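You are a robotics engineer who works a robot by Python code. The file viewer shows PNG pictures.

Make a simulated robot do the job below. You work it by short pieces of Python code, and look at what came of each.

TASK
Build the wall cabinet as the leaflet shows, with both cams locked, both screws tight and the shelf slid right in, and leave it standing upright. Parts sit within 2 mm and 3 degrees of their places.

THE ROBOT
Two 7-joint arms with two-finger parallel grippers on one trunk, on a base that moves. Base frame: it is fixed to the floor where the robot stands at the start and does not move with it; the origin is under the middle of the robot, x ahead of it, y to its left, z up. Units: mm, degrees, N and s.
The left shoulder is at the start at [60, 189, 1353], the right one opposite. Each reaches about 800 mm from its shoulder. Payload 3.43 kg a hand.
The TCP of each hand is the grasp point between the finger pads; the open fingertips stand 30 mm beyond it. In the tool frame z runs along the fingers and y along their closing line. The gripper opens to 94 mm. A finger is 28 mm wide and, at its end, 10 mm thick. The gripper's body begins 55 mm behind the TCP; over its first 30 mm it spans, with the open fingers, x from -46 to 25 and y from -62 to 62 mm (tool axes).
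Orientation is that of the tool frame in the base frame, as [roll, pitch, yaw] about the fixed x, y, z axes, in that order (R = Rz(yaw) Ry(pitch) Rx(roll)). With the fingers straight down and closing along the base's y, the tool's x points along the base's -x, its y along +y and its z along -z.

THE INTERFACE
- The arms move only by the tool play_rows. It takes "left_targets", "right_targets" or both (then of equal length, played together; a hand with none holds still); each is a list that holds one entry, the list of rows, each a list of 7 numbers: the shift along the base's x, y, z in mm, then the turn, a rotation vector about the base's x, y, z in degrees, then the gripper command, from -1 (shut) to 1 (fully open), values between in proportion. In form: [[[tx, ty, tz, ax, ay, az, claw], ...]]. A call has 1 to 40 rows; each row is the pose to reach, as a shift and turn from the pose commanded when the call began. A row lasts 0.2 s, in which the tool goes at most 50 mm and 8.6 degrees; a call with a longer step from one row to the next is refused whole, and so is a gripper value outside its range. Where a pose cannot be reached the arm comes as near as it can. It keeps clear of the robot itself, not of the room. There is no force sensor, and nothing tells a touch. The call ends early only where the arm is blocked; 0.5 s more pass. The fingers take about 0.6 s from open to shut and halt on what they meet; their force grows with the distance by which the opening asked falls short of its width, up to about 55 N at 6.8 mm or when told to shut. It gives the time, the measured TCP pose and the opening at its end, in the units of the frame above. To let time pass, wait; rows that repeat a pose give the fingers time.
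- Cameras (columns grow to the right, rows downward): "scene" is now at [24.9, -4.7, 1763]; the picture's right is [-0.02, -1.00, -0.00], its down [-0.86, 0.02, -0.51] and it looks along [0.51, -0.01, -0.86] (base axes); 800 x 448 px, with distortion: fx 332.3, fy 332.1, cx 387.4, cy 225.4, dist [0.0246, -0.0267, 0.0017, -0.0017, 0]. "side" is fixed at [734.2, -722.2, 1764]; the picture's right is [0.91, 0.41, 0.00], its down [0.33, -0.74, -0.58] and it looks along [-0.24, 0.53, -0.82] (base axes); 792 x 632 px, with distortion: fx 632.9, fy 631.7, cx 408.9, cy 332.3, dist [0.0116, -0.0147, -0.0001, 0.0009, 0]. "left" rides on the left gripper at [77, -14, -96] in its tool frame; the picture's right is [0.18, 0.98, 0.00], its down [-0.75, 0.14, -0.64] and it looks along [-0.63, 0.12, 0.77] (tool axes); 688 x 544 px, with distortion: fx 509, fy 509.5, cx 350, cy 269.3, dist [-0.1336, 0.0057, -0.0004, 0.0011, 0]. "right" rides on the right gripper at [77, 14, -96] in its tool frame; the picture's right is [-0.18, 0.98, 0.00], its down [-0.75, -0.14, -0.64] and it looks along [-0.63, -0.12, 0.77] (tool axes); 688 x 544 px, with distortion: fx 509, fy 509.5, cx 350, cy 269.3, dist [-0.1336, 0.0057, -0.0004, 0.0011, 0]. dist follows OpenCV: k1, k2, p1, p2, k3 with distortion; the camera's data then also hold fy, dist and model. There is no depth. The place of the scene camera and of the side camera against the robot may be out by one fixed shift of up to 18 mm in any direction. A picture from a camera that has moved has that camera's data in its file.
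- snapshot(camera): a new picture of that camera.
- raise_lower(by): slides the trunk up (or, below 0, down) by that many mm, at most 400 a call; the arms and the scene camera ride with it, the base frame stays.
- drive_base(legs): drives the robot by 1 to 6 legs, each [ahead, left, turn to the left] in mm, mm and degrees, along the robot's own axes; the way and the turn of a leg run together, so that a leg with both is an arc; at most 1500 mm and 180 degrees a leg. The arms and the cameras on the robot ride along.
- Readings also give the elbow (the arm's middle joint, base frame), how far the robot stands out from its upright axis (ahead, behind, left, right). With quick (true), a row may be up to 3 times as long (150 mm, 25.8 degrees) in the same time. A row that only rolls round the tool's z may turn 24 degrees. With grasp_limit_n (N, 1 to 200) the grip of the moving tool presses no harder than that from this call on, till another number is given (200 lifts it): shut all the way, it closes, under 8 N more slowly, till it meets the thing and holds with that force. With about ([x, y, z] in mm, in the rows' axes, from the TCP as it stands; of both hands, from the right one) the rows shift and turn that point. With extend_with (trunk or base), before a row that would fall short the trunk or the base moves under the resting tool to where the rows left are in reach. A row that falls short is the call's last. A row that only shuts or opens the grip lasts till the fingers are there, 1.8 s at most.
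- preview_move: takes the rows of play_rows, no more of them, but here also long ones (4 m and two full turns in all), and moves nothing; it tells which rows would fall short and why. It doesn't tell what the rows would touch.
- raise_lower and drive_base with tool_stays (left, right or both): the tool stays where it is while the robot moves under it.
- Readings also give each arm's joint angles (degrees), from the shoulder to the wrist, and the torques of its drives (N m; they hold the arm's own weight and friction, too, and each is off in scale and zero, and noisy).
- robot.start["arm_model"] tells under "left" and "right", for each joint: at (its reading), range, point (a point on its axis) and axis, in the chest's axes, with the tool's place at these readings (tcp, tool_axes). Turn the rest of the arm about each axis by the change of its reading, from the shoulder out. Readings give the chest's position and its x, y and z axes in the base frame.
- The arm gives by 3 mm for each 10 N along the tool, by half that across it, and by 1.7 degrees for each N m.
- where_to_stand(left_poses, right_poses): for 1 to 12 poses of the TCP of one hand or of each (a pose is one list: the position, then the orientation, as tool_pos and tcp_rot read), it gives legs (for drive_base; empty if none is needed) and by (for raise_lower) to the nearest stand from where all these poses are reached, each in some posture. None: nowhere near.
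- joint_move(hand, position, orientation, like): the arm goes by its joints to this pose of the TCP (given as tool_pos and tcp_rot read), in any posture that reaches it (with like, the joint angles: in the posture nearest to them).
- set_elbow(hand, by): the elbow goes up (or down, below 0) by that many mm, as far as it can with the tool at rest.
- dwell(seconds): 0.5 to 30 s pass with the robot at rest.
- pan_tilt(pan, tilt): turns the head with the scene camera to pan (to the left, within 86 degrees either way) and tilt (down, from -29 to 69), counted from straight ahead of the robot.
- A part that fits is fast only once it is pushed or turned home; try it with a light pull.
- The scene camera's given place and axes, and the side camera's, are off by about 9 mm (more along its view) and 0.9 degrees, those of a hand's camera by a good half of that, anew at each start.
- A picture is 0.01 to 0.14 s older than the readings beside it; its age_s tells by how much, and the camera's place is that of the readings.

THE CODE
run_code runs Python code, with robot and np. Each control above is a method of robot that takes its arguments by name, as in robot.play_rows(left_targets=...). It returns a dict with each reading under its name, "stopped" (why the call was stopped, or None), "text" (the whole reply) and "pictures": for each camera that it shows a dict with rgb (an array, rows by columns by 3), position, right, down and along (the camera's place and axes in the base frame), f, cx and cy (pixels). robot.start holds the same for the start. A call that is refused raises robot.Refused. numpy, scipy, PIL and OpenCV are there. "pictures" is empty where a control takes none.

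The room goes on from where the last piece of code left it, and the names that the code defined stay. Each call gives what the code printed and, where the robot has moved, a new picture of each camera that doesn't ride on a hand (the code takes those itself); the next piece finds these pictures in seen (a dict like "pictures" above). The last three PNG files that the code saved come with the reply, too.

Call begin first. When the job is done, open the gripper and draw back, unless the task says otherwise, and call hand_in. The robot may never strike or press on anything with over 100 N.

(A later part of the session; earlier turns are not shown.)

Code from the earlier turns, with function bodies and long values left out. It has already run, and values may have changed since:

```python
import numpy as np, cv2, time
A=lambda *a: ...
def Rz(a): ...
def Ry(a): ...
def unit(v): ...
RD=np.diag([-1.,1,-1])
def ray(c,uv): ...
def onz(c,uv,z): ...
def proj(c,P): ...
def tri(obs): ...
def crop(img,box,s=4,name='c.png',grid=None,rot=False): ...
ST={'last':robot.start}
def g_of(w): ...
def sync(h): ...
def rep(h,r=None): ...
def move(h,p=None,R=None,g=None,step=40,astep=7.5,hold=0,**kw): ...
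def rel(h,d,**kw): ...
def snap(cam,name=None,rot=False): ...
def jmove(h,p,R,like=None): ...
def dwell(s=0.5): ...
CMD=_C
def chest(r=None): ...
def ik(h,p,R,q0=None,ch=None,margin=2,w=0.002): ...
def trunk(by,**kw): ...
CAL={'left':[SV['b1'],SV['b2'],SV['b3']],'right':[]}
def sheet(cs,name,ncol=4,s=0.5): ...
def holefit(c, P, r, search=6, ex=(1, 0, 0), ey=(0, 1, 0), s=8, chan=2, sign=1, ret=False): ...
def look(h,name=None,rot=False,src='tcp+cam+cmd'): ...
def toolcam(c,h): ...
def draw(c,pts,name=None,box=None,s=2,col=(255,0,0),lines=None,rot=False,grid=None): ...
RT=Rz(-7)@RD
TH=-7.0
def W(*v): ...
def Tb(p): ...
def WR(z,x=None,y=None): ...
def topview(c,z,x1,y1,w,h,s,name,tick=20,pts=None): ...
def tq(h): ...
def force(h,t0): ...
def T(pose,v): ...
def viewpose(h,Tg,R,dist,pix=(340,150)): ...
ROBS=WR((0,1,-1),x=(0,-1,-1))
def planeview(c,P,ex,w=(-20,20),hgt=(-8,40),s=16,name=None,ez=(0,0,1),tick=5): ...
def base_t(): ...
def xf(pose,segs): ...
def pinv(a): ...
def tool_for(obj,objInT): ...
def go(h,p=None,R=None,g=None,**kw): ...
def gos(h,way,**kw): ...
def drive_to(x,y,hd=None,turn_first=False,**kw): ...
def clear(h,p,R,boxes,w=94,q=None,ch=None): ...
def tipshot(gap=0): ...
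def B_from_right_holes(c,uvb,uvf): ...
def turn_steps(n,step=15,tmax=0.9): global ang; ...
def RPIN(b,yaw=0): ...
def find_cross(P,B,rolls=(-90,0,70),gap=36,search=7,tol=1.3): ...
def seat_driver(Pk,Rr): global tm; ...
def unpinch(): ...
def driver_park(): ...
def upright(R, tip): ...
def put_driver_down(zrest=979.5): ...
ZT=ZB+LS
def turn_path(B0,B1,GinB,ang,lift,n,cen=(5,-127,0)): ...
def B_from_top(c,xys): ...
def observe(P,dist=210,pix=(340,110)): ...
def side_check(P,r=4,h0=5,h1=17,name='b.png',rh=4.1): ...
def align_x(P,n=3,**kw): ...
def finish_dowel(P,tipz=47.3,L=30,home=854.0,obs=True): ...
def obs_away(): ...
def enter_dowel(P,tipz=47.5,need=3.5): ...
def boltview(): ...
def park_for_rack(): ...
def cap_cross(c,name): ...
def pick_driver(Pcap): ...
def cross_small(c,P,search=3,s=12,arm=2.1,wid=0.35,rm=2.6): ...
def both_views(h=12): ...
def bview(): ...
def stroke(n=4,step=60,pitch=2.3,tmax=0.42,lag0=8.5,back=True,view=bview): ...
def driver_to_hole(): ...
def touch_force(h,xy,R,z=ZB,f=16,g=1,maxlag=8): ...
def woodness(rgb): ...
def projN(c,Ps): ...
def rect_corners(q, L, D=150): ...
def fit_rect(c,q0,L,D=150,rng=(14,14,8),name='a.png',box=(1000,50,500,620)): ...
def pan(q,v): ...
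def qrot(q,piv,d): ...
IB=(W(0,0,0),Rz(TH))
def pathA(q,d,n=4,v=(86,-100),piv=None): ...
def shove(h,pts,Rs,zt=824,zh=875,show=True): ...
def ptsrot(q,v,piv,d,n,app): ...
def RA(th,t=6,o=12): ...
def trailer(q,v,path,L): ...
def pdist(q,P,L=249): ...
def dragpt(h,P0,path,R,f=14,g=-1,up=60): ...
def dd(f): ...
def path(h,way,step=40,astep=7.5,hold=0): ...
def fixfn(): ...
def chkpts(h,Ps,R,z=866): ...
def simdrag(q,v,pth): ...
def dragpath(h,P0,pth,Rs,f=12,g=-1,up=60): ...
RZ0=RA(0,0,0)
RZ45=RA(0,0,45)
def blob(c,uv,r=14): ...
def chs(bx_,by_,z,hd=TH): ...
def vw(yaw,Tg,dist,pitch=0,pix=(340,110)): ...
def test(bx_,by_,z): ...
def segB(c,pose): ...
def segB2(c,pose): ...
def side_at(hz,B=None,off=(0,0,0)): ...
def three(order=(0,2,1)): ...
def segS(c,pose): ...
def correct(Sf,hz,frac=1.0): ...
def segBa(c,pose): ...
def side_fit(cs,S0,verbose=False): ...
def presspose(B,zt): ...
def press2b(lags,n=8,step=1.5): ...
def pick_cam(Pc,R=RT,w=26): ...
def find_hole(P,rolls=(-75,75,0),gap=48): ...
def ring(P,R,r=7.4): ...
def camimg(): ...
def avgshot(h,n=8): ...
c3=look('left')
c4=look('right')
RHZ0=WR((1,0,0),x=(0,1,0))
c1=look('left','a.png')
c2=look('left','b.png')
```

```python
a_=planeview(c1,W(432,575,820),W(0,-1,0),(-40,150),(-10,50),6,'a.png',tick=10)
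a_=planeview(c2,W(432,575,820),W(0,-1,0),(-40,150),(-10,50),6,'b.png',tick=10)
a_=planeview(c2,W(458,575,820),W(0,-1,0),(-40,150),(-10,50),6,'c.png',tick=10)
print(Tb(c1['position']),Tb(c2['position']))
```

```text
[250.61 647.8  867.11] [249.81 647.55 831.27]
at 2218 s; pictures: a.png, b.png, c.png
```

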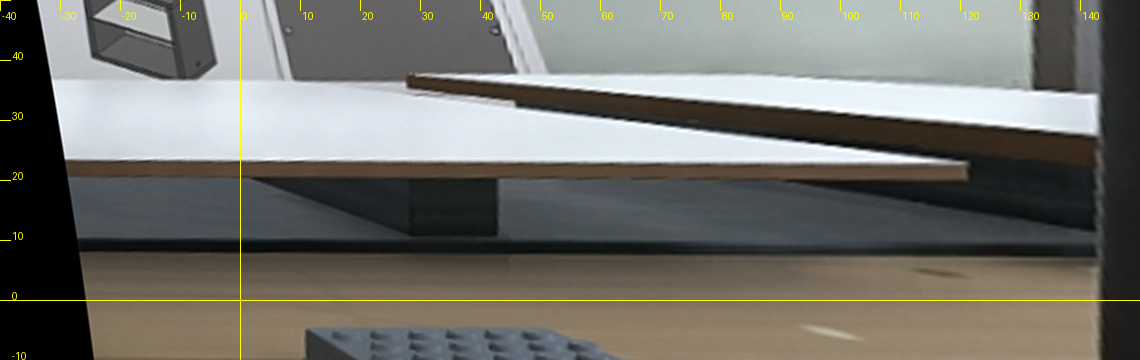

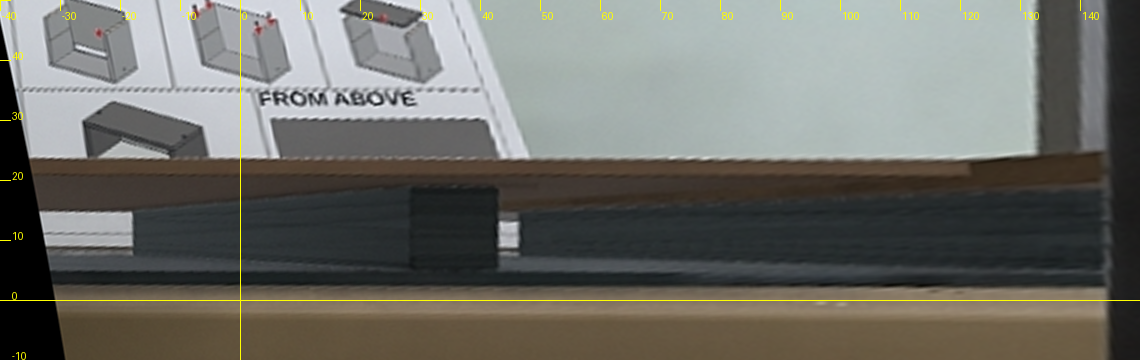

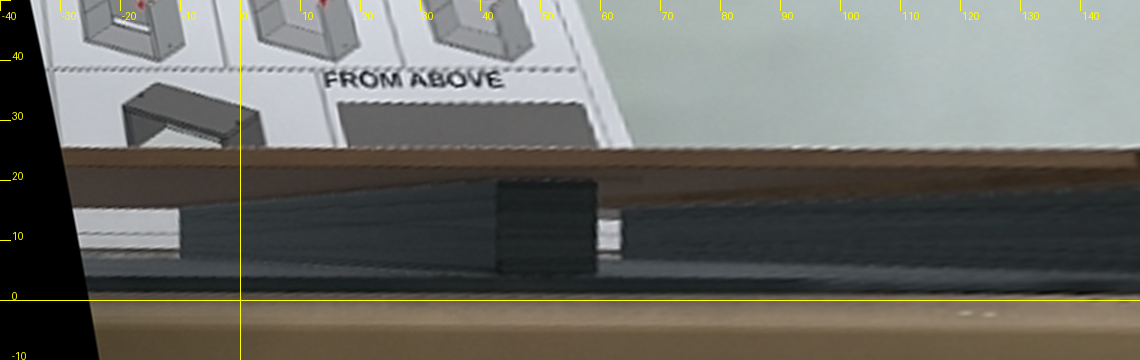

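```python
tcl=toolcam(CAL['left'][0],'left')
def onx(c,uv,x):
    d=ray(c,uv); return c['position']+d*(x-c['position'][0])/d[0]
for nm,uv in [('tipL',(178,98)),('tipL out',(142,100)),('railL',(152,148)),('stepL',(105,143)),('stepL out',(78,146)),('baseL out',(0,275)),('tipR',(533,163)),('railR',(548,215)),('stepR',(590,220)),('stepR out',(615,232))]:
    print(nm,onx(tcl,uv,14).round(1))
P1=tri([(c1,proj(c1,W(432,575-121.3,843.2))),(c2,proj(c2,W(432,575-121.7,843.6)))]); print(Tb(P1[0]))
topview(c3,843.3,720,760,380,330,2.2,'a.png'); crop(c2,(0,80,200,330),4,'b.png',grid=20);
```

```text
tipL [ 14.  -48.   30.5]
tipL out [ 14.  -56.1  26.2]
railL [ 14.  -46.2   3.4]
stepL [ 14.  -56.4   2.7]
stepL out [ 14.  -61.3  -0.1]
baseL out [ 14.  -56.9 -40.5]
tipR [14.  48.8 29.3]
railR [14.  45.1  3.2]
stepR [14.  56.9  4.5]
stepR out [14.  62.5  1.2]
[429.98 455.66 843.45]
at 2218 s; pictures: a.png, b.png
```

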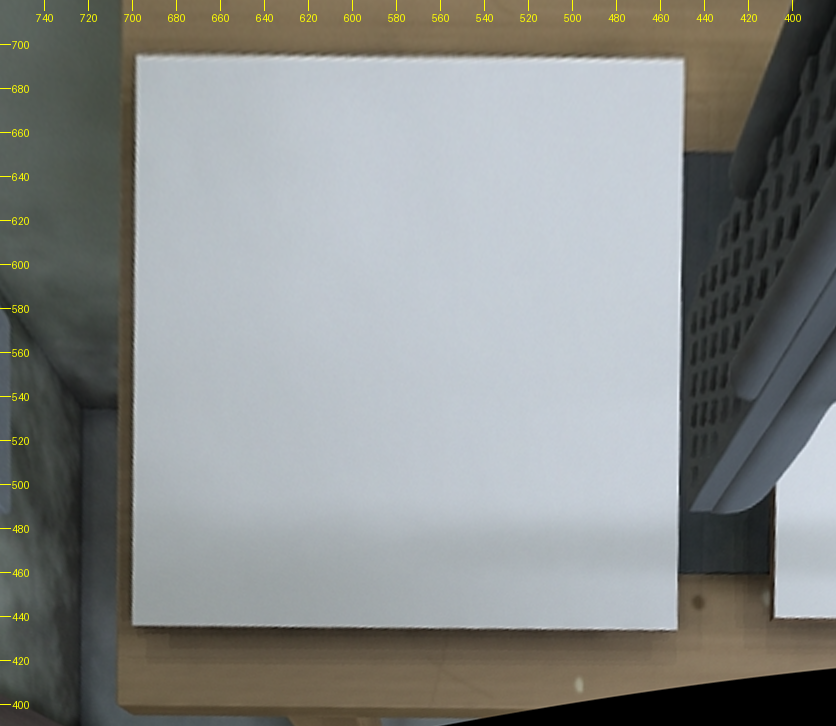

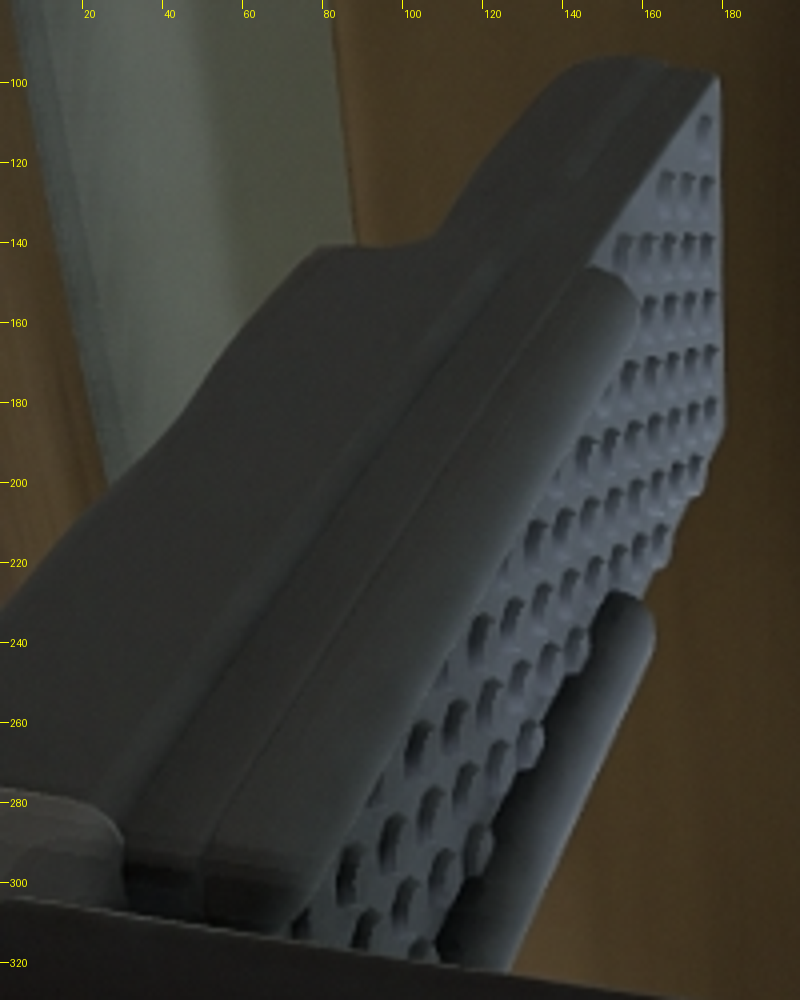

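```python
RB_=Rz(-0.55)@RHZ0
d_=c2['pose'][0]-CMD['left'][0]; print(d_)
go('left',W(394,577.5,845.5),RB_,g=g_of(12),step=15,hold=5)
c=look('left','a.png'); print(Tb(c['pose'][0]))
ln=[[W(433,540,840.3),W(433,615,840.3)],[W(433,540,843.3),W(433,615,843.3)]]
draw(c,[],'b.png',(290,40,420,200),6,lines=ln);
```

```text
[-0.75  1.    0.34]
left pos [461.7 526.1 844. ] rpy [90.2  0.2 82.4] w 11.8 | dpos [ 0.26  0.92 -1.5 ] drot [-0.17  0.22 -0.05] | J [  1.  95.  49.  44.  -2. -98. -90.] t 2220.0 
[394.02 578.11 845.37]
at 2220 s; pictures: scene, side, a.png, b.png
```

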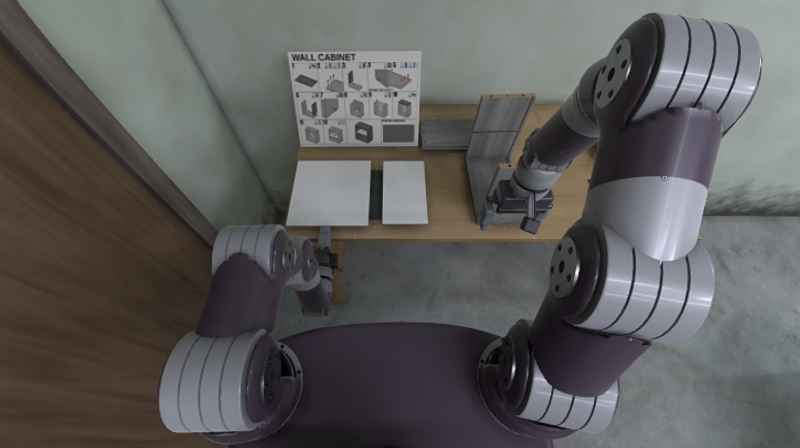

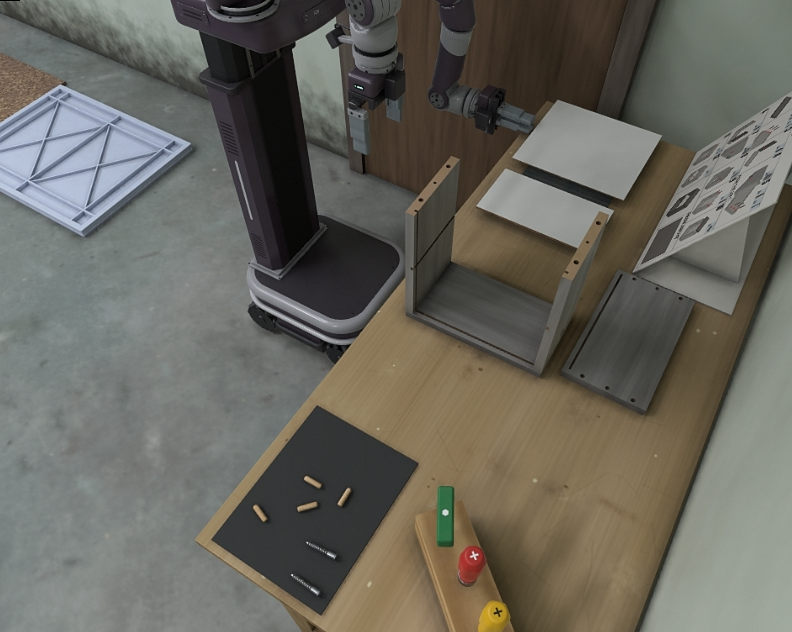

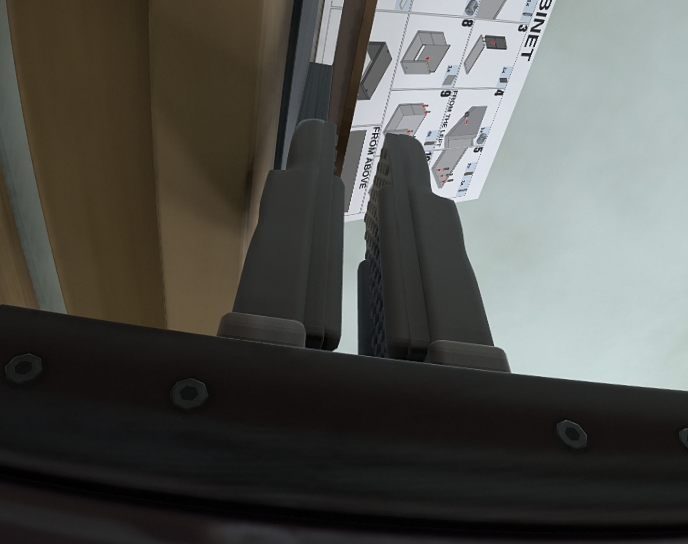

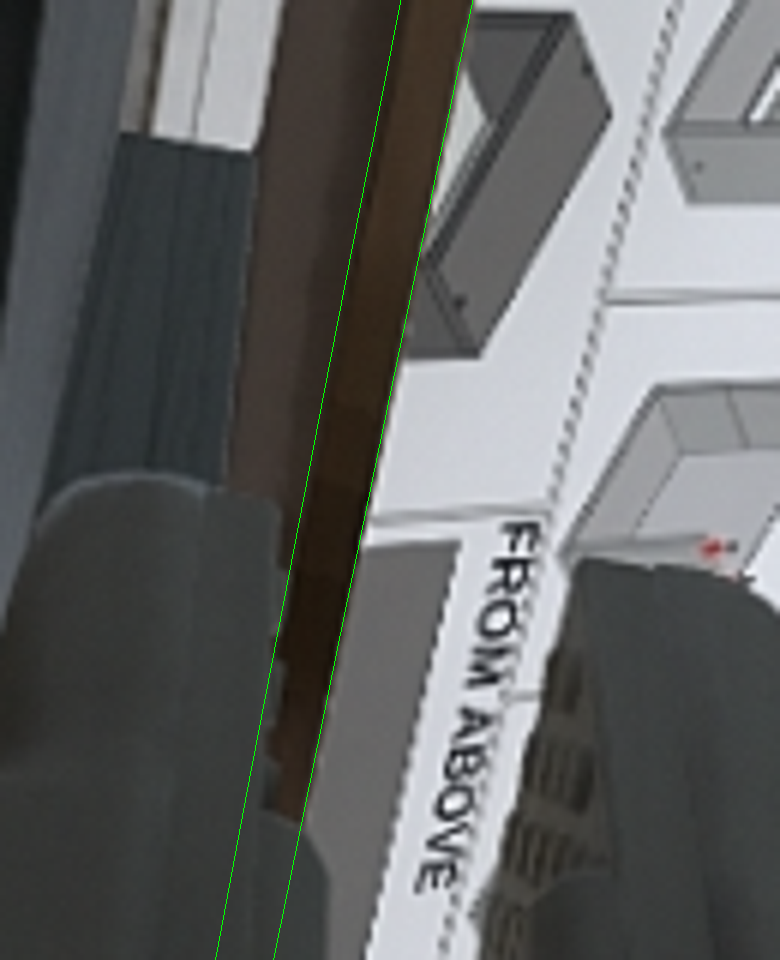

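```python
rel('left',(0,0,-1.7),hold=2,quiet=True); tL=tq('left'); s0=snap('scene')
go('left',CMD['left'][0]+RB_[:,2]*32,step=4,hold=3); print(force('left',tL).round(1))
c=look('left'); draw(c,[],'a.png',(290,40,420,200),4,lines=ln)
move('left',CMD['left'][0]+A(0,0,-1),g=-1,hold=5); print(force('left',tL).round(1))
c=look('left'); draw(c,[],'b.png',(290,40,420,200),4,lines=ln)
rel('left',(0,0,30),step=5,hold=3); print(force('left',tL).round(1)); cB=look('left','c.png')
```

```text
left pos [493.4 522.8 843.8] rpy [90.2  0.2 82.4] w 11.8 | dpos [0.23 1.83 0.  ] drot [-0.17  0.22 -0.05] | J [  0.  97.  44.  41.  -2. -92. -90.] t 2223.0 
[-2.6  0.5  0.5]
left pos [492.4 521.6 841.7] rpy [90.2 -0.1 82.5] w 2.0 | dpos [-0.77  0.63 -1.1 ] drot [0.13 0.19 0.05] | J [  0.  98.  44.  41.  -2. -92. -90.] t 2224.3 
[-2.6  0.6  0. ]
left pos [493.5 522.9 872.2] rpy [90.1  0.2 82.4] w 2.1 | dpos [ 0.33  1.93 -0.6 ] drot [-0.19  0.13 -0.05] | J [  0.  89.  49.  47.  -2. -95. -90.] t 2226.2 
[-4.1  0.7 -1.1]
at 2226 s; pictures: scene, side, a.png, b.png, c.png
```

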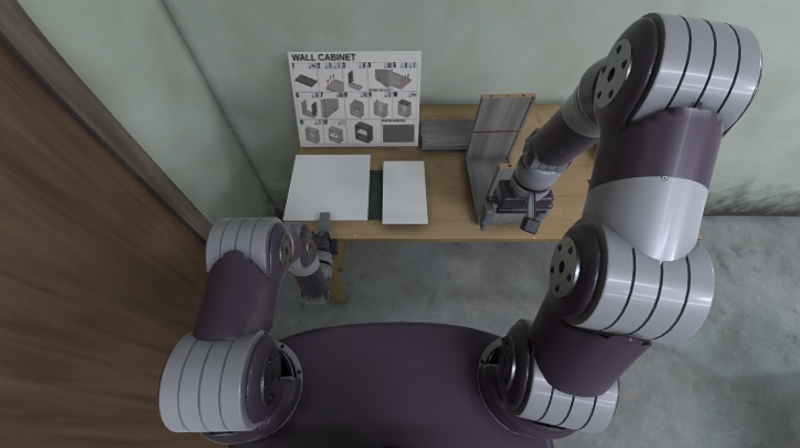

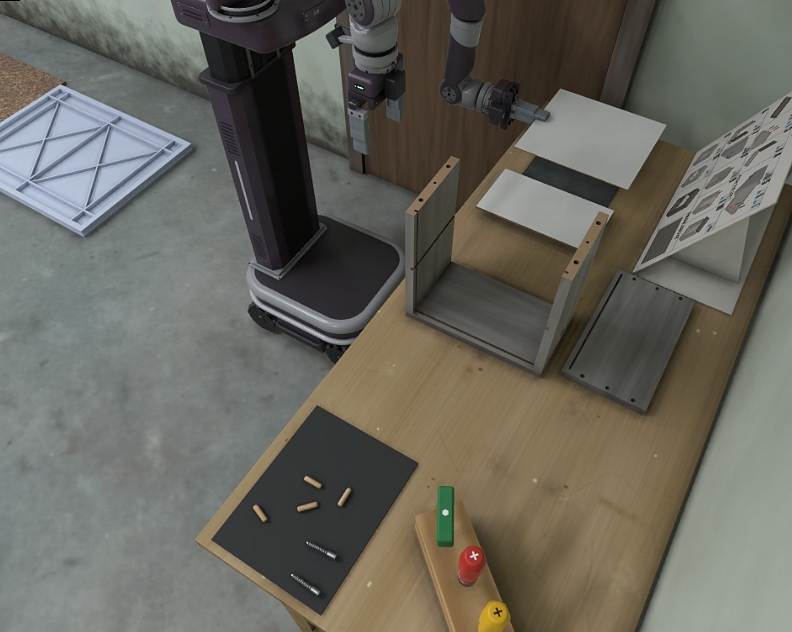

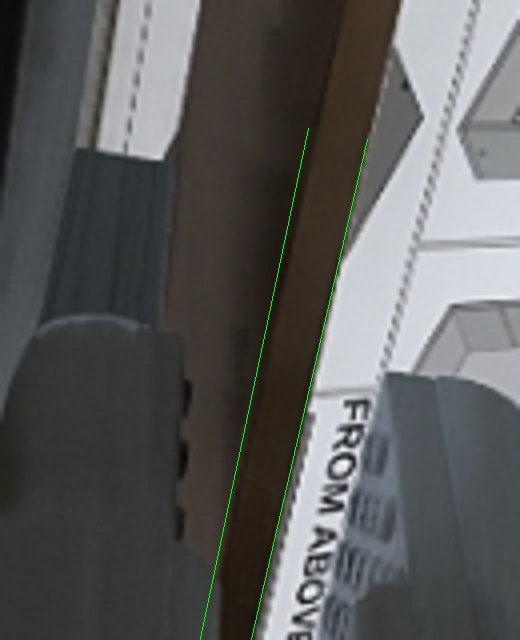

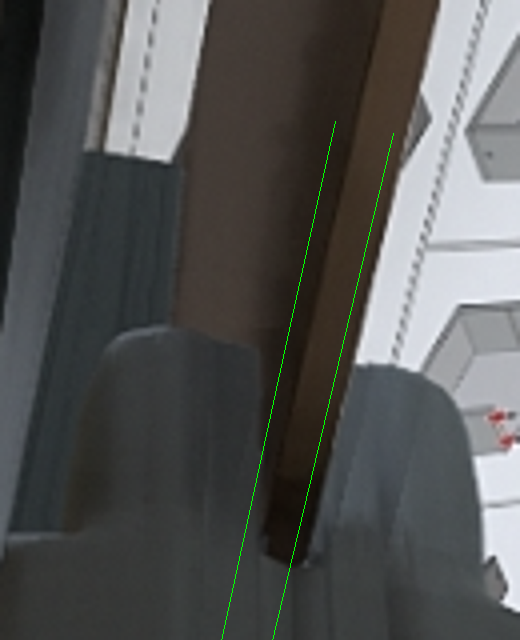

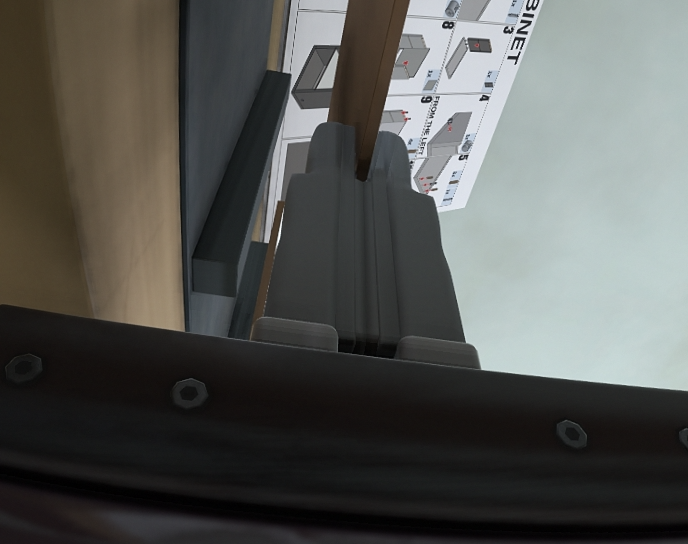

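```python
BinT=pinv((A(0,0,266.5),Rz(180)@RD))   # panel frame: origin bottom-centre, z up, x = tool x
VR=Rz(-90)@ROBS; print(Rz(-TH)@VR)
for b_ in((40,-160,1410),(90,-160,1410),(40,-100,1410)):
    ch=chs(*b_); print(b_)
    for z_ in(1375,1350,1250,1100): r=ik('left',W(580,-19,z_),RT,q0=A(5,20,20,100,0,30,0.),ch=ch); print('   L',z_,r[0].round(),round(r[1],1))
    pv=viewpose('right',W(470,-22,1090),Rz(4)@VR,205,(340,150)); r=ik('right',pv,Rz(4)@VR,q0=A(-40,30,50,100,-30,-50,0.),ch=ch); print('   R',Tb(pv),r[0].round(),round(r[1],1))
go('left',W(400,575,960),RHZ0,step=15,quiet=True)
trunk(125); dwell(0.8); sync('left'); sync('right'); CMD['left'][2]=-1
gos('left',[(W(420,575,1120),RA(0,0,60)),(W(420,575,1160),RA(0,0,30)),(W(400,575,1160),RA(0,0,0))],step=20,astep=4)
```

```text
[[-0.71 -0.    0.71]
 [-0.    1.    0.  ]
 [-0.71  0.   -0.71]]
(40, -160, 1410)
   L 1375 [ -6.  36. -12.  95.  -0.  53.   6.] 27.0
   L 1350 [ -6.  39. -12.  94.  -0.  53.   6.] 19.3
   L 1250 [-6. 40. 12. 77. -0. 50.  6.] 0.0
   L 1100 [-6. 58. 16. 71. -0. 35.  6.] 0.0
   R [ 383.12  -27.79 1137.54] [-66.  34.  44.  91.  73. -41. -15.] 0.0
(90, -160, 1410)
   L 1375 [ -7.  30. -12. 104.  -0.  53.   7.] 16.2
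   L 1350 [ -7.  34. -12. 103.  -0.  53.   7.] 7.6
   L 1250 [-7. 30. 17. 90. -0. 43.  7.] 0.0
   L 1100 [-7. 49. 23. 83. -0. 26.  7.] 0.0
   R [ 383.12  -27.79 1137.54] [-74.  40.  32. 104.  75. -44.  -6.] 0.0
(40, -100, 1410)
   L 1375 [-13.  38. -12.  93.  -0.  53.  13.] 29.3
   L 1350 [-13.  41. -12.  92.  -0.  53.  13.] 21.8
   L 1250 [-13.  43.  11.  75.  -0.  52.  13.] 0.0
   L 1100 [-13.  60.  14.  69.  -0.  37.  13.] 0.0
   R [ 383.12  -27.79 1137.54] [-61.  35.  38. 108.  56. -46.   1.] 0.0
chest [-40.3, 394.0, 1405.3] None []
left pos [ 467.1  521.5 1162.7] rpy [-179.8    0.    82.9] w 2.1 | dpos [ 0.01 -0.47  2.7 ] drot [ 0.02  0.2  -0.1 ] | J [ -1.  38.  24.  85.   0.  33. -90.] t 2236.3
at 2236 s; pictures: scene, side
```

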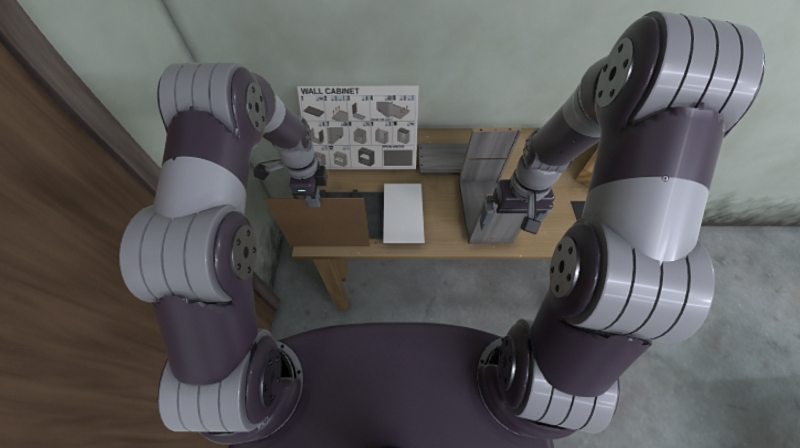

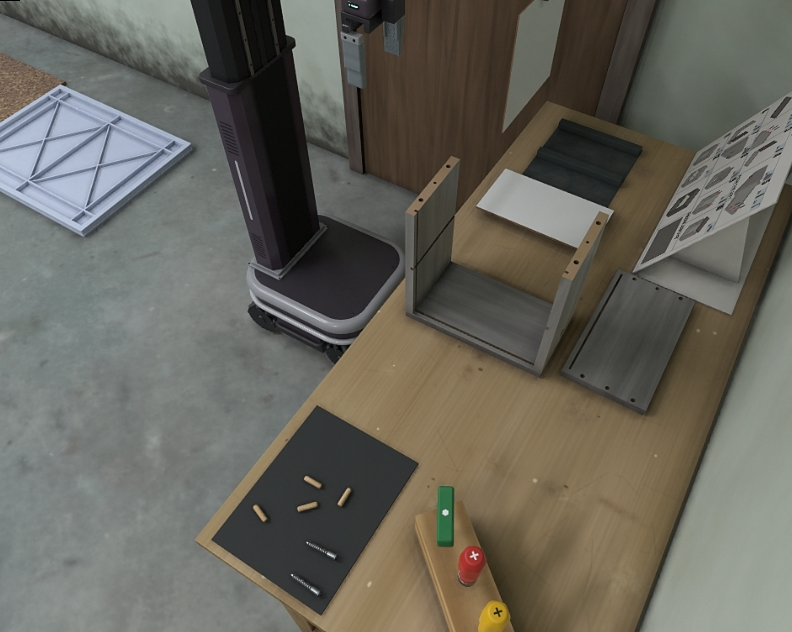

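```python
def vr(yaw,Tg,dist,a=45,pix=(340,120)):
    a=np.radians(a); R=Rz(yaw)@WR((0,np.sin(a),-np.cos(a)),x=(0,-np.cos(a),-np.sin(a))); return viewpose('right',Tg,R,dist,pix),R
NA,NB=W(458,-18,1087),W(702,-13,1087)
Vs=[vr(-35,NA,190,30),vr(20,NA,190,30),vr(-35,NB,200,30),vr(15,NB,190,30)]
for V_ in Vs: print(Tb(V_[0]),Tb(V_[0]+V_[1]@A(77,14,-96)))
for b_ in((150,-170,1412),(190,-170,1412),(190,-100,1412),(220,-100,1412)):
    ch=chs(*b_); print(b_)
    for z_ in(1370,1340,1250,1100): r=ik('left',W(580,-16,z_),RT,q0=A(5,20,20,100,0,30,0.),ch=ch); print('   L',z_,r[0].round(),round(r[1],1))
    q=A(-30,30,40,100,40,-30,-70.)
    for p,R in Vs: r=ik('right',p,R,q0=q,ch=ch); q=r[0]; print('   R',r[0].round(),round(r[1],1))
```

```text
[ 429.82  -63.46 1155.9 ] [ 352.57 -149.37 1200.54]
[ 479.07  -67.16 1155.9 ] [ 505.14 -179.71 1200.54]
[ 668.53  -64.47 1161.89] [ 591.28 -150.38 1206.53]
[ 718.71  -63.81 1155.9 ] [ 734.87 -178.21 1200.54]
(150, -170, 1412)
   L 1370 [ -6.  24. -12. 115.  -0.  53.   6.] 2.1
   L 1340 [ -6.  16.   9. 106.  -0.  49.   6.] 0.0
   L 1250 [ -6.  20.  21. 104.  -0.  35.   6.] 0.0
   L 1100 [-6. 40. 30. 95. -0. 16.  6.] 0.0
   R [-53.  22.  41. 115.  -3. -28.   0.] 0.0
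   R [ -32.   42.   15.  109. -102.  -30.   28.] 0.0
   R [ -27.   56.    1.   94. -100.  -14.   75.] 0.0
   R [ -20.   82.  -10.   50. -145.  -60.   76.] 0.0
(190, -170, 1412)
   L 1370 [ -7.   8.   6. 114.  -0.  52.   7.] 0.0
   L 1340 [ -7.   6.  16. 111.  -0.  47.   7.] 0.0
   L 1250 [ -7.  14.  24. 112.  -0.  30.   7.] 0.0
   L 1100 [ -7.  35.  34. 101.  -1.   9.   7.] 0.0
   R [-60.  16.  47. 116.   5. -30.   0.] 0.0
   R [-36.  37.  20. 114. -89. -29.  18.] 0.0
   R [-30.  48.   9.  99. -72. -13.  50.] 0.0
   R [ -21.   70.   -4.   67. -140.  -50.   69.] 0.0
(190, -100, 1412)
   L 1370 [-19.  10.   6. 110.  -0.  53.  19.] 0.0
   L 1340 [-19.   8.  16. 108.  -0.  48.  19.] 0.0
   L 1250 [-19.  16.  23. 109.  -0.  32.  19.] 0.0
   L 1100 [-19.  37.  33.  99.  -0.  12.  19.] 0.0
   R [-49.  17.  47. 129.  -4. -42.  -2.] 0.0
   R [-25.  35.  22. 121. -89. -30.   5.] 0.0
   R [-21.  44.  12. 105. -68. -18.  36.] 0.0
   R [ -14.   66.   -1.   74. -139.  -50.   59.] 0.0
(220, -100, 1412)
   L 1370 [-20.   2.  13. 113.  -0.  52.  20.] 0.0
   L 1340 [-20.   4.  17. 114.  -0.  46.  20.] 0.0
   L 1250 [-20.  12.  25. 114.  -0.  29.  20.] 0.0
   L 1100 [-20.  33.  36. 103.  -1.   7.  21.] 0.0
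   R [-57.  13.  51. 129.   2. -44.   1.] 0.0
   R [-28.  30.  27. 124. -80. -30.  -3.] 0.0
   R [-23.  39.  19. 108. -55. -19.  25.] 0.0
   R [ -15.   59.    4.   82. -135.  -45.   54.] 0.0
at 2236 s; pictures: none, as the robot has not moved
```

```python
bt,_=base_t()
gos('left',[(W(bt[0]+420,560,1250),RZ0),(W(bt[0]+375,540,1372),RZ0)],step=25,quiet=True)
go('left',W(bt[0]+375,540,1372),RT,astep=5)
go('right',W(bt[0]+380,bt[1]-230,1230),RT,quiet=True)
drive_to(-90,-110,TH); CMD['left'][2]=-1
drive_to(200,-110,TH); CMD['left'][2]=-1
rep('left')
```

```text
left pos [ 346.9  501.  1374.7] rpy [-179.9   -0.2  173. ] w 2.1 | dpos [ 1.21 -0.61  2.7 ] drot [-0.07  0.21  0.  ] | J [ -7.  -1.  17. 109.   0.  55.   6.] t 2242.9 
base [-106.4, -98.5, -6.7] chest [-101.8, -99.0, 1405.7] None []
base(table) (array([ -93.61, -110.63]), -6.7) L [ 285.1    40.45 1375.1 ] R [ 285.28 -345.1  1228.6 ]
base [187.4, -136.5, -7.0] chest [186.6, -132.7, 1405.3] None []
base(table) (array([ 202.54, -112.66]), -7.0) L [ 577.78   41.22 1374.1 ] R [ 578.19 -346.12 1228.6 ]
left pos [ 578.5  -29.5 1374.1] rpy [-179.9   -0.1  172.4] w 2.1 | dpos [0. 0. 0.] drot [0. 0. 0.] | J [ -7.  -0.  17. 109.   0.  55.   6.] t 2252.6
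at 2253 s; pictures: scene, side
```

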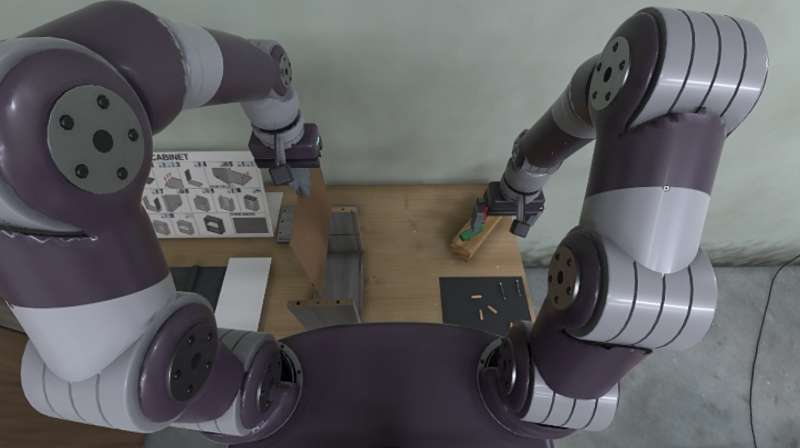

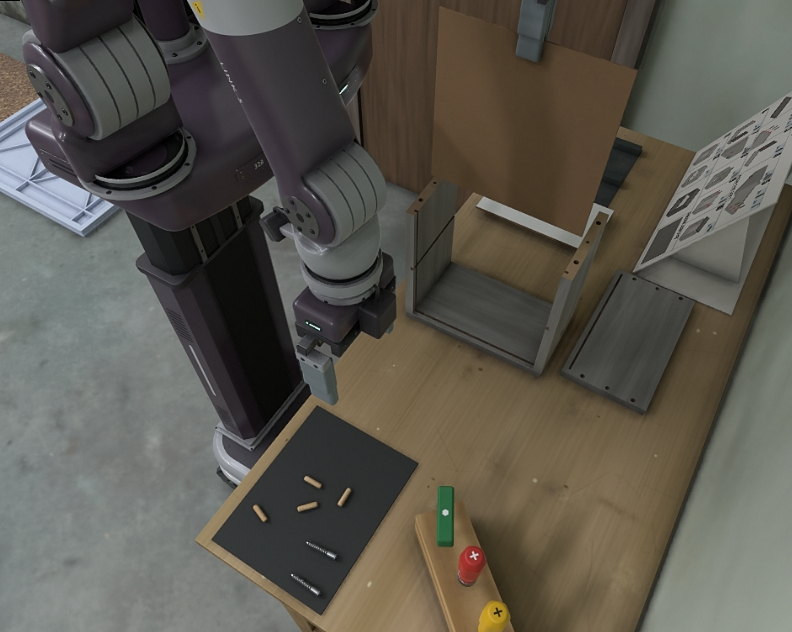

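```python
BOX_back=(IB,(452,-22,1085),(706,-10,1360)); BOX_cab=(IB,(442,-30,820),(718,128,1086))
Vs=[vr(-30,NA,235,33),vr(22,NA,230,33),vr(-35,NB,245,33),vr(12,NB,225,33)]
q=A(-45,17,47,125,-4,-40,-2.)
for p,R in Vs:
    r=ik('right',p,R,q0=q); q=r[0]; print(Tb(p).round(),r[0].round(),round(r[1],1),clear('right',p,R,[BOX_back,BOX_cab],q=q))
jmove('right',Vs[1][0]+W(0,-70,10),Vs[1][1],like=(-22,35,22,121,-80,-32,0))
cs=[]
for i in(1,0,2,3):
    go('right',Vs[i][0],Vs[i][1],hold=4); cs.append(look('right'))
cs=[cs[1],cs[0],cs[2],cs[3]]
sheet([np.array(crop(c,(170,0,520,260),2,None,rot=True)) for c in cs],'a.png',2,1.0)
```

```text
[ 410.  -99. 1178.] [-48.   8.  50. 138.  -9. -48.  -4.] 0.0 [81, 98]
[ 491. -102. 1175.] [ -19.   30.   22.  123. -100.  -34.    9.] 0.0 [39, 73]
[ 642.  -96. 1184.] [-19.  30.  25. 110. -56. -23.  23.] 0.0 [24, 74]
[ 720.  -97. 1172.] [ -10.   57.    7.   78. -134.  -50.   55.] 0.0 [64, 86]
right pos [ 466.4 -230.  1184.9] rpy [179.8  32.9 -75.2] w 93.7 | dpos [-0.21  0.22 -0.36] drot [-0.14  0.14 -0.09] | J [  -5.   32.   14.  131. -111.  -34.    5.] t 2255.1 
right pos [ 475.9 -160.6 1174.4] rpy [179.6  33.1 -75.2] w 93.7 | dpos [ 0.76  0.14 -0.86] drot [0.01 0.35 0.02] | J [-19.  34.  15. 127. -99. -33.   7.] t 2257.2 
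PREVIEW right hand would fall short: row 3 (row 3: the arm would meet the robot's body; short by 27.0 mm and 17.0 degrees; no clear posture reaches the last pose from here; it does with the base -71.0 mm ahead and 71.0 to the left; with extend_with the robot looks for a place from which the rows are in reach)
Traceback (most recent call last):
  File "code292", line 9, in <module>
    go('right',Vs[i][0],Vs[i][1],hold=4); cs.append(look('right'))
    ~~^^^^^^^^^^^^^^^^^^^^^^^^^^^^^^^^^^
  File "code109", line 8, in go
    if not ok(h,[(p,R)]): raise Stop('preview')
                          ^^^^^^^^^^^^^^^^^^^^^
Stop: preview
at 2257 s; pictures: scene, side
```

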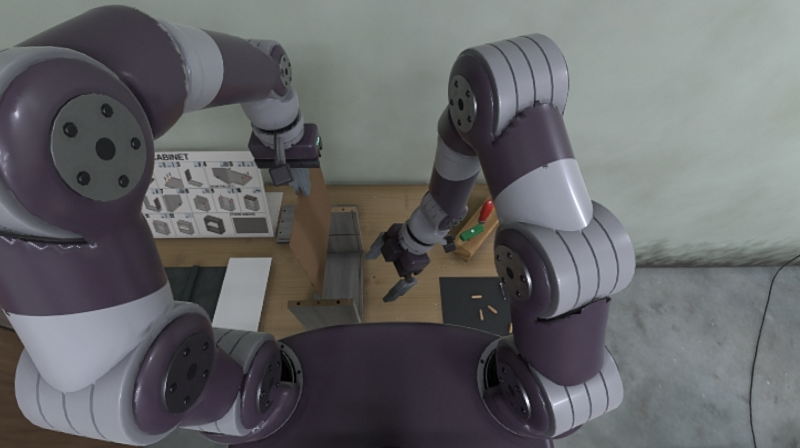

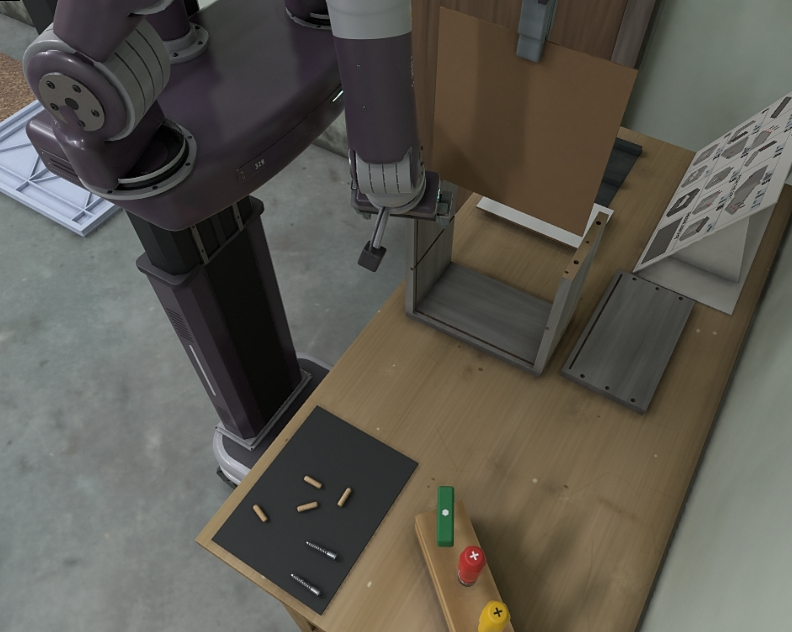

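```python
Vs=[vr(0,NA,225,33),vr(42,NA,255,33),vr(-35,NB,245,33),vr(12,NB,225,33)]
q=A(ST['last']['right_joint angles'])
for p,R in Vs:
    r=ik('right',p,R,q0=q); q=r[0]; print(Tb(p).round(),r[0].round(),round(r[1],1),clear('right',p,R,[BOX_back,BOX_cab],q=q))
def four(order=(0,1,2,3),n=3):
    cs={}
    for i in order:
        go('right',Vs[i][0],Vs[i][1],hold=4,quiet=True); cs[i]=avgshot('right',n)
    return cs
cs=four()
sheet([np.array(crop(cs[i],(170,0,520,260),2,None,rot=True)) for i in range(4)],'a.png',2,1.0)
```

```text
[ 458. -104. 1172.] [-22.  21.  34. 132. -59. -36. -11.] 0.0 [60, 83]
[ 530. -102. 1189.] [ -18.   36.   15.  110. -134.  -44.   25.] 0.0 [26, 80]
[ 642.  -96. 1184.] [-19.  24.  35. 104. -62. -21.  29.] 0.0 [24, 74]
[ 720.  -97. 1172.] [ -10.   53.   14.   73. -135.  -51.   56.] 0.0 [64, 86]
at 2267 s; pictures: scene, side, a.png
```

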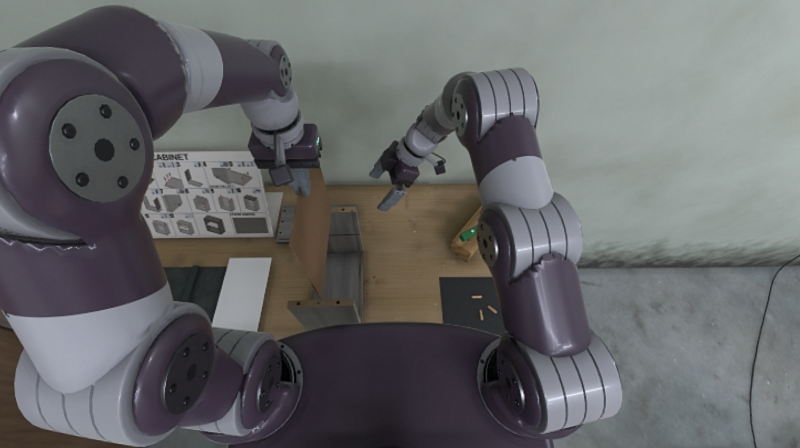

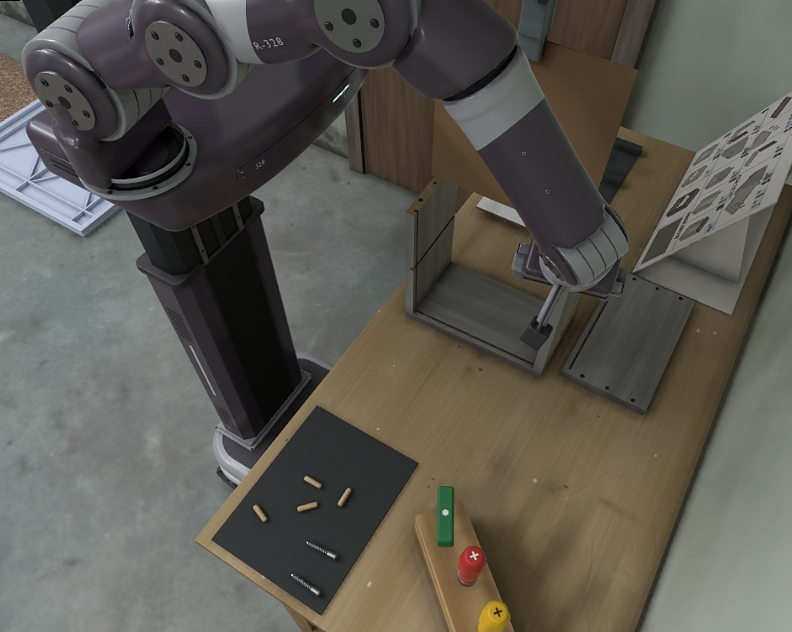

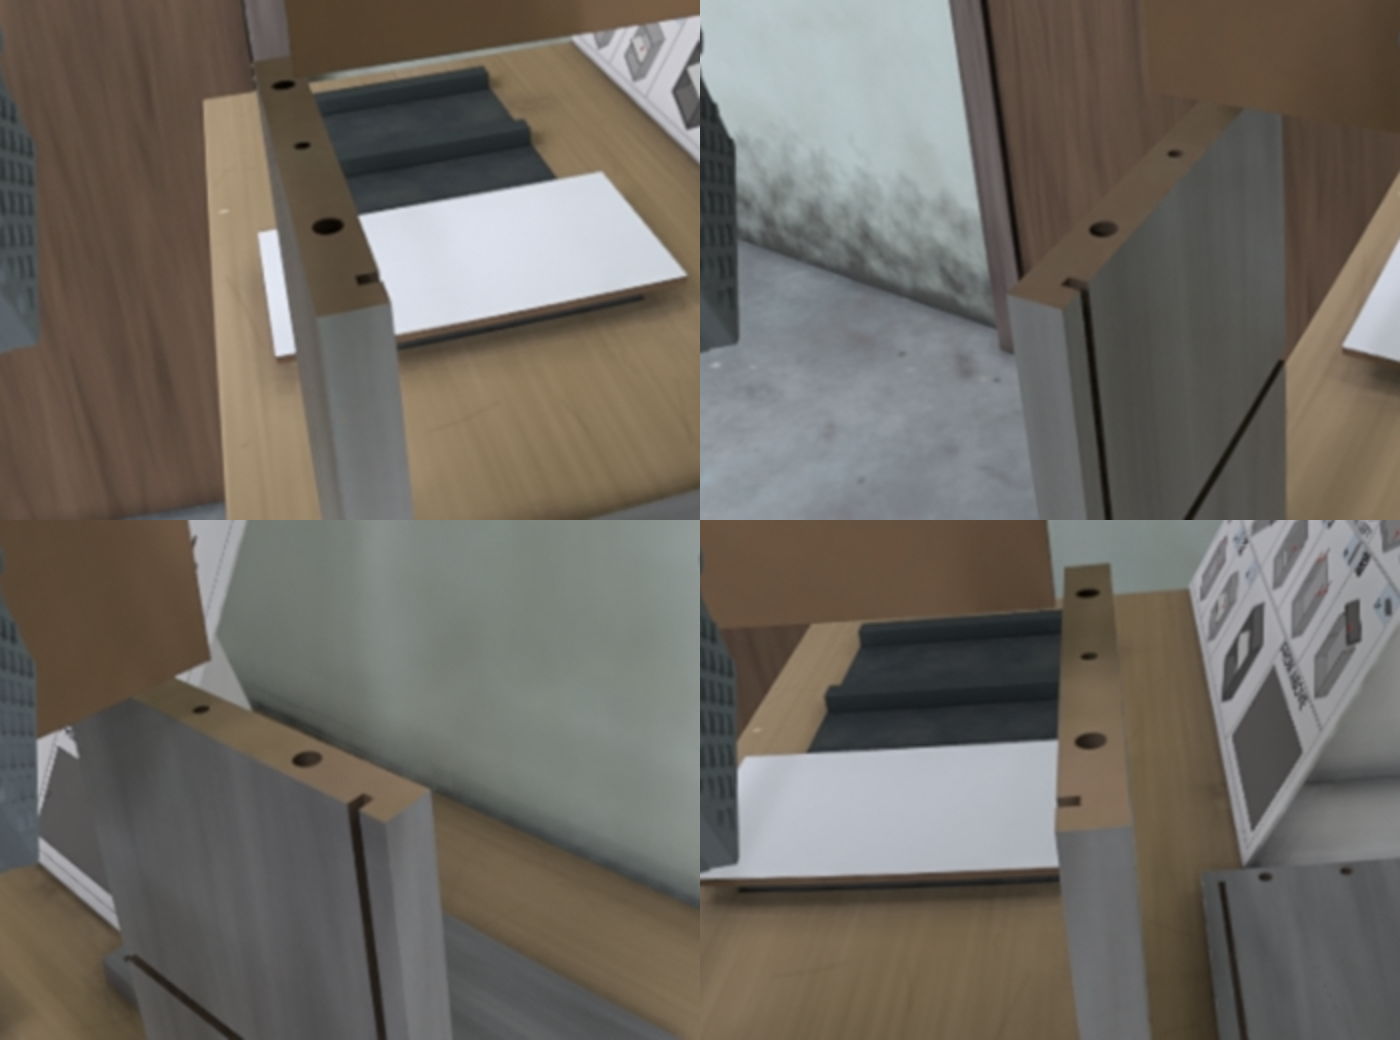

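```python
def unrot(i,xy):
    ox,oy=(i%2)*700,(i//2)*520; return A(520-(xy[0]-ox)/2-0.5,260-(xy[1]-oy)/2-0.5)
hA=[[(328,226),(302,146),(283,85)],[(1104,229),(1175,153),None],[(307,760),(201,710),None],[(1090,741),(1089,656),(1087,593)]]
HP={}
for i in range(4):
    for k,xy in enumerate(hA[i]):
        if xy is None: continue
        P=onz(cs[i],unrot(i,xy),ZT); f=holefit(cs[i],P,(4.1,2.5,4.1)[k],search=1.5); HP[i,k]=f; print(i,k,Tb(f['P']).round(2),round(f['r'],2),round(f['rms'],2))
for a,b in((0,1),(2,3)):
    for k in(0,1):
        Q_,res=tri([(cs[a],proj(cs[a],HP[a,k]['P'])),(cs[b],proj(cs[b],HP[b,k]['P']))]); print('tri',a,k,Tb(Q_).round(2),res)
ims=[]
for i in range(4):
    q_=Tb(HP[i,0]['P']); ims.append(np.array(topview(cs[i],ZT,q_[0]+14,q_[1]+8,48,28,14,None,tick=5)))
sheet(ims,'a.png',2,1.0)
```

```text
0 0 [ 455.5     7.67 1084.8 ] 3.7 0.13
0 1 [ 454.59   52.61 1084.8 ] 2.06 0.17
0 2 [ 453.91   98.03 1084.8 ] 3.53 0.25
1 0 [ 454.62    9.33 1084.8 ] 3.86 0.16
1 1 [ 453.18   54.84 1084.8 ] 2.06 0.16
2 0 [ 709.68   12.98 1084.8 ] 3.81 0.1
2 1 [ 708.63   57.52 1084.8 ] 2.24 0.18
3 0 [ 709.02   14.04 1084.8 ] 3.79 0.08
3 1 [ 708.15   59.55 1084.8 ] 2.29 0.15
3 2 [ 707.29  105.24 1084.8 ] 3.63 0.27
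tri 0 0 [ 455.43    7.93 1085.22] [0.49, 0.49]
tri 0 1 [ 454.47   52.31 1085.61] [0.6, 0.6]
tri 2 0 [ 709.08   12.27 1085.61] [0.22, 0.22]
tri 2 1 [ 708.21   56.92 1085.65] [0.41, 0.41]
at 2267 s; pictures: a.png
```

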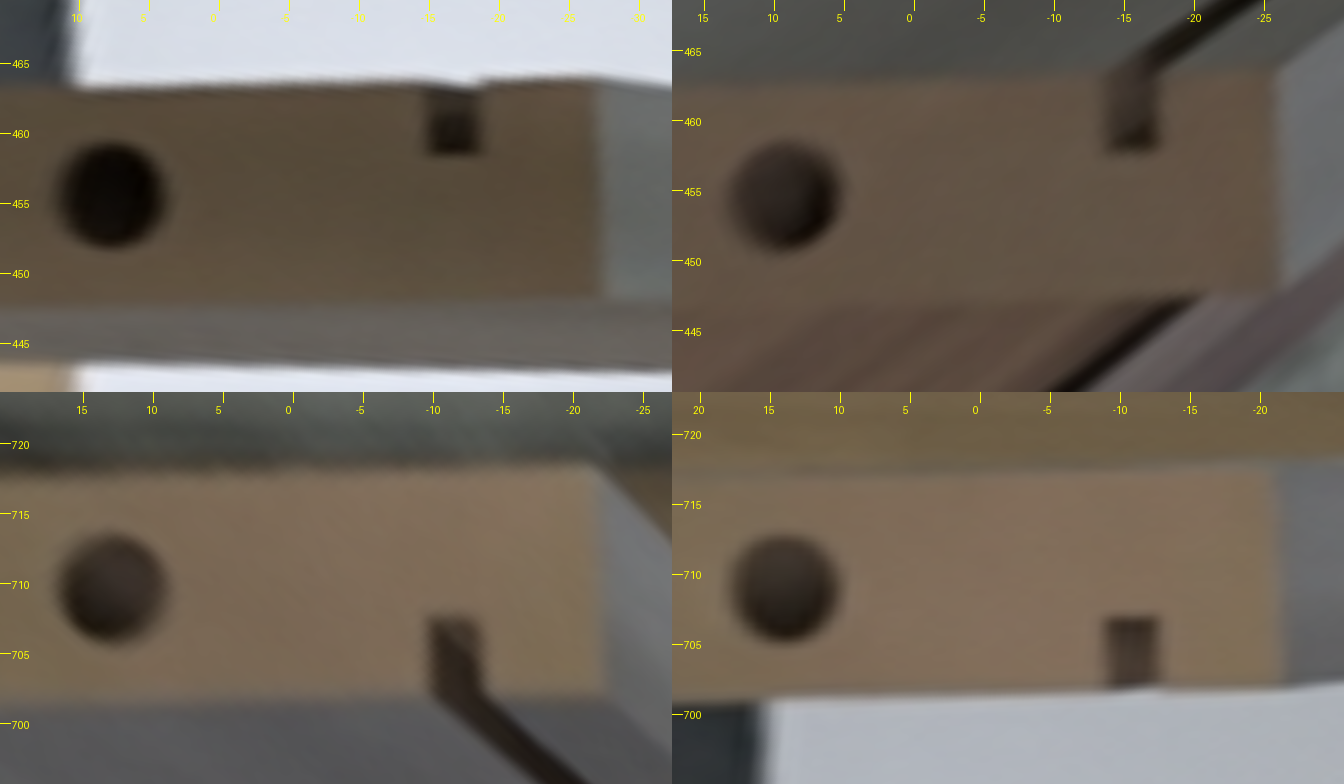

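```python
ZT2=1085.5
HA,HB=W(455.35,7.9,ZT2),W(709.15,12.45,ZT2); ux=unit(HB-HA); CY=np.degrees(np.arctan2(ux[1],ux[0])); print(CY-TH)
GF=((HA+HB)/2+Rz(CY)@A(0,-24.65,0),Rz(CY))     # groove frame: x along the panel, z up, origin at mouth level
def back_at(hz,off=(0,0,0),tilt=0):
    return tool_for((GF[0]+GF[1]@(A(off)+A(0,0,hz)),GF[1]@Ry(tilt)@Rz(180)),BinT)
p_,R_=back_at(16); print(Tb(p_),Rz(-TH)@R_)
go('left',p_,R_,step=12,quiet=True)
go('left',*back_at(7),step=4,hold=3)
cs=four((3,2,1,0))
def gview(cs,Pn=None):
    ims=[]
    for i in range(4):
        if i not in cs: continue
        c=cs[i]; s_=-1 if i<2 else 1; uv=proj(c,T(GF,(s_*122,0,3))); box=(int(uv[0])-40,int(uv[1])-35,int(uv[0])+40,int(uv[1])+35)
        ln=xf(Pn,[[(s_*124,-1.5,25),(s_*124,-1.5,0),(s_*95,-1.5,0)]]) if Pn else []
        ln+=xf(GF,[[(s_*119,-1.95,0),(s_*124.5,-1.95,0),(s_*124.5,1.95,0),(s_*119,1.95,0)]])
        ims.append(np.array(draw(c,[],None,box,8,lines=ln,rot=True)))
    sheet(ims,'a.png',2,1.0)
gview(cs)
```

```text
1.0270601787446516
[ 582.69  -14.47 1368.  ] [[-1.   -0.02  0.  ]
 [-0.02  1.    0.  ]
 [ 0.    0.   -1.  ]]
left pos [ 576.7  -85.1 1359.2] rpy [179.8  -0.1 173.9] w 2.1 | dpos [0.12 0.28 0.2 ] drot [ 0.21  0.08 -0.13] | J [-17.   0.  22. 104.  -0.  53.  18.] t 2269.8
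at 2279 s; pictures: scene, side, a.png
```

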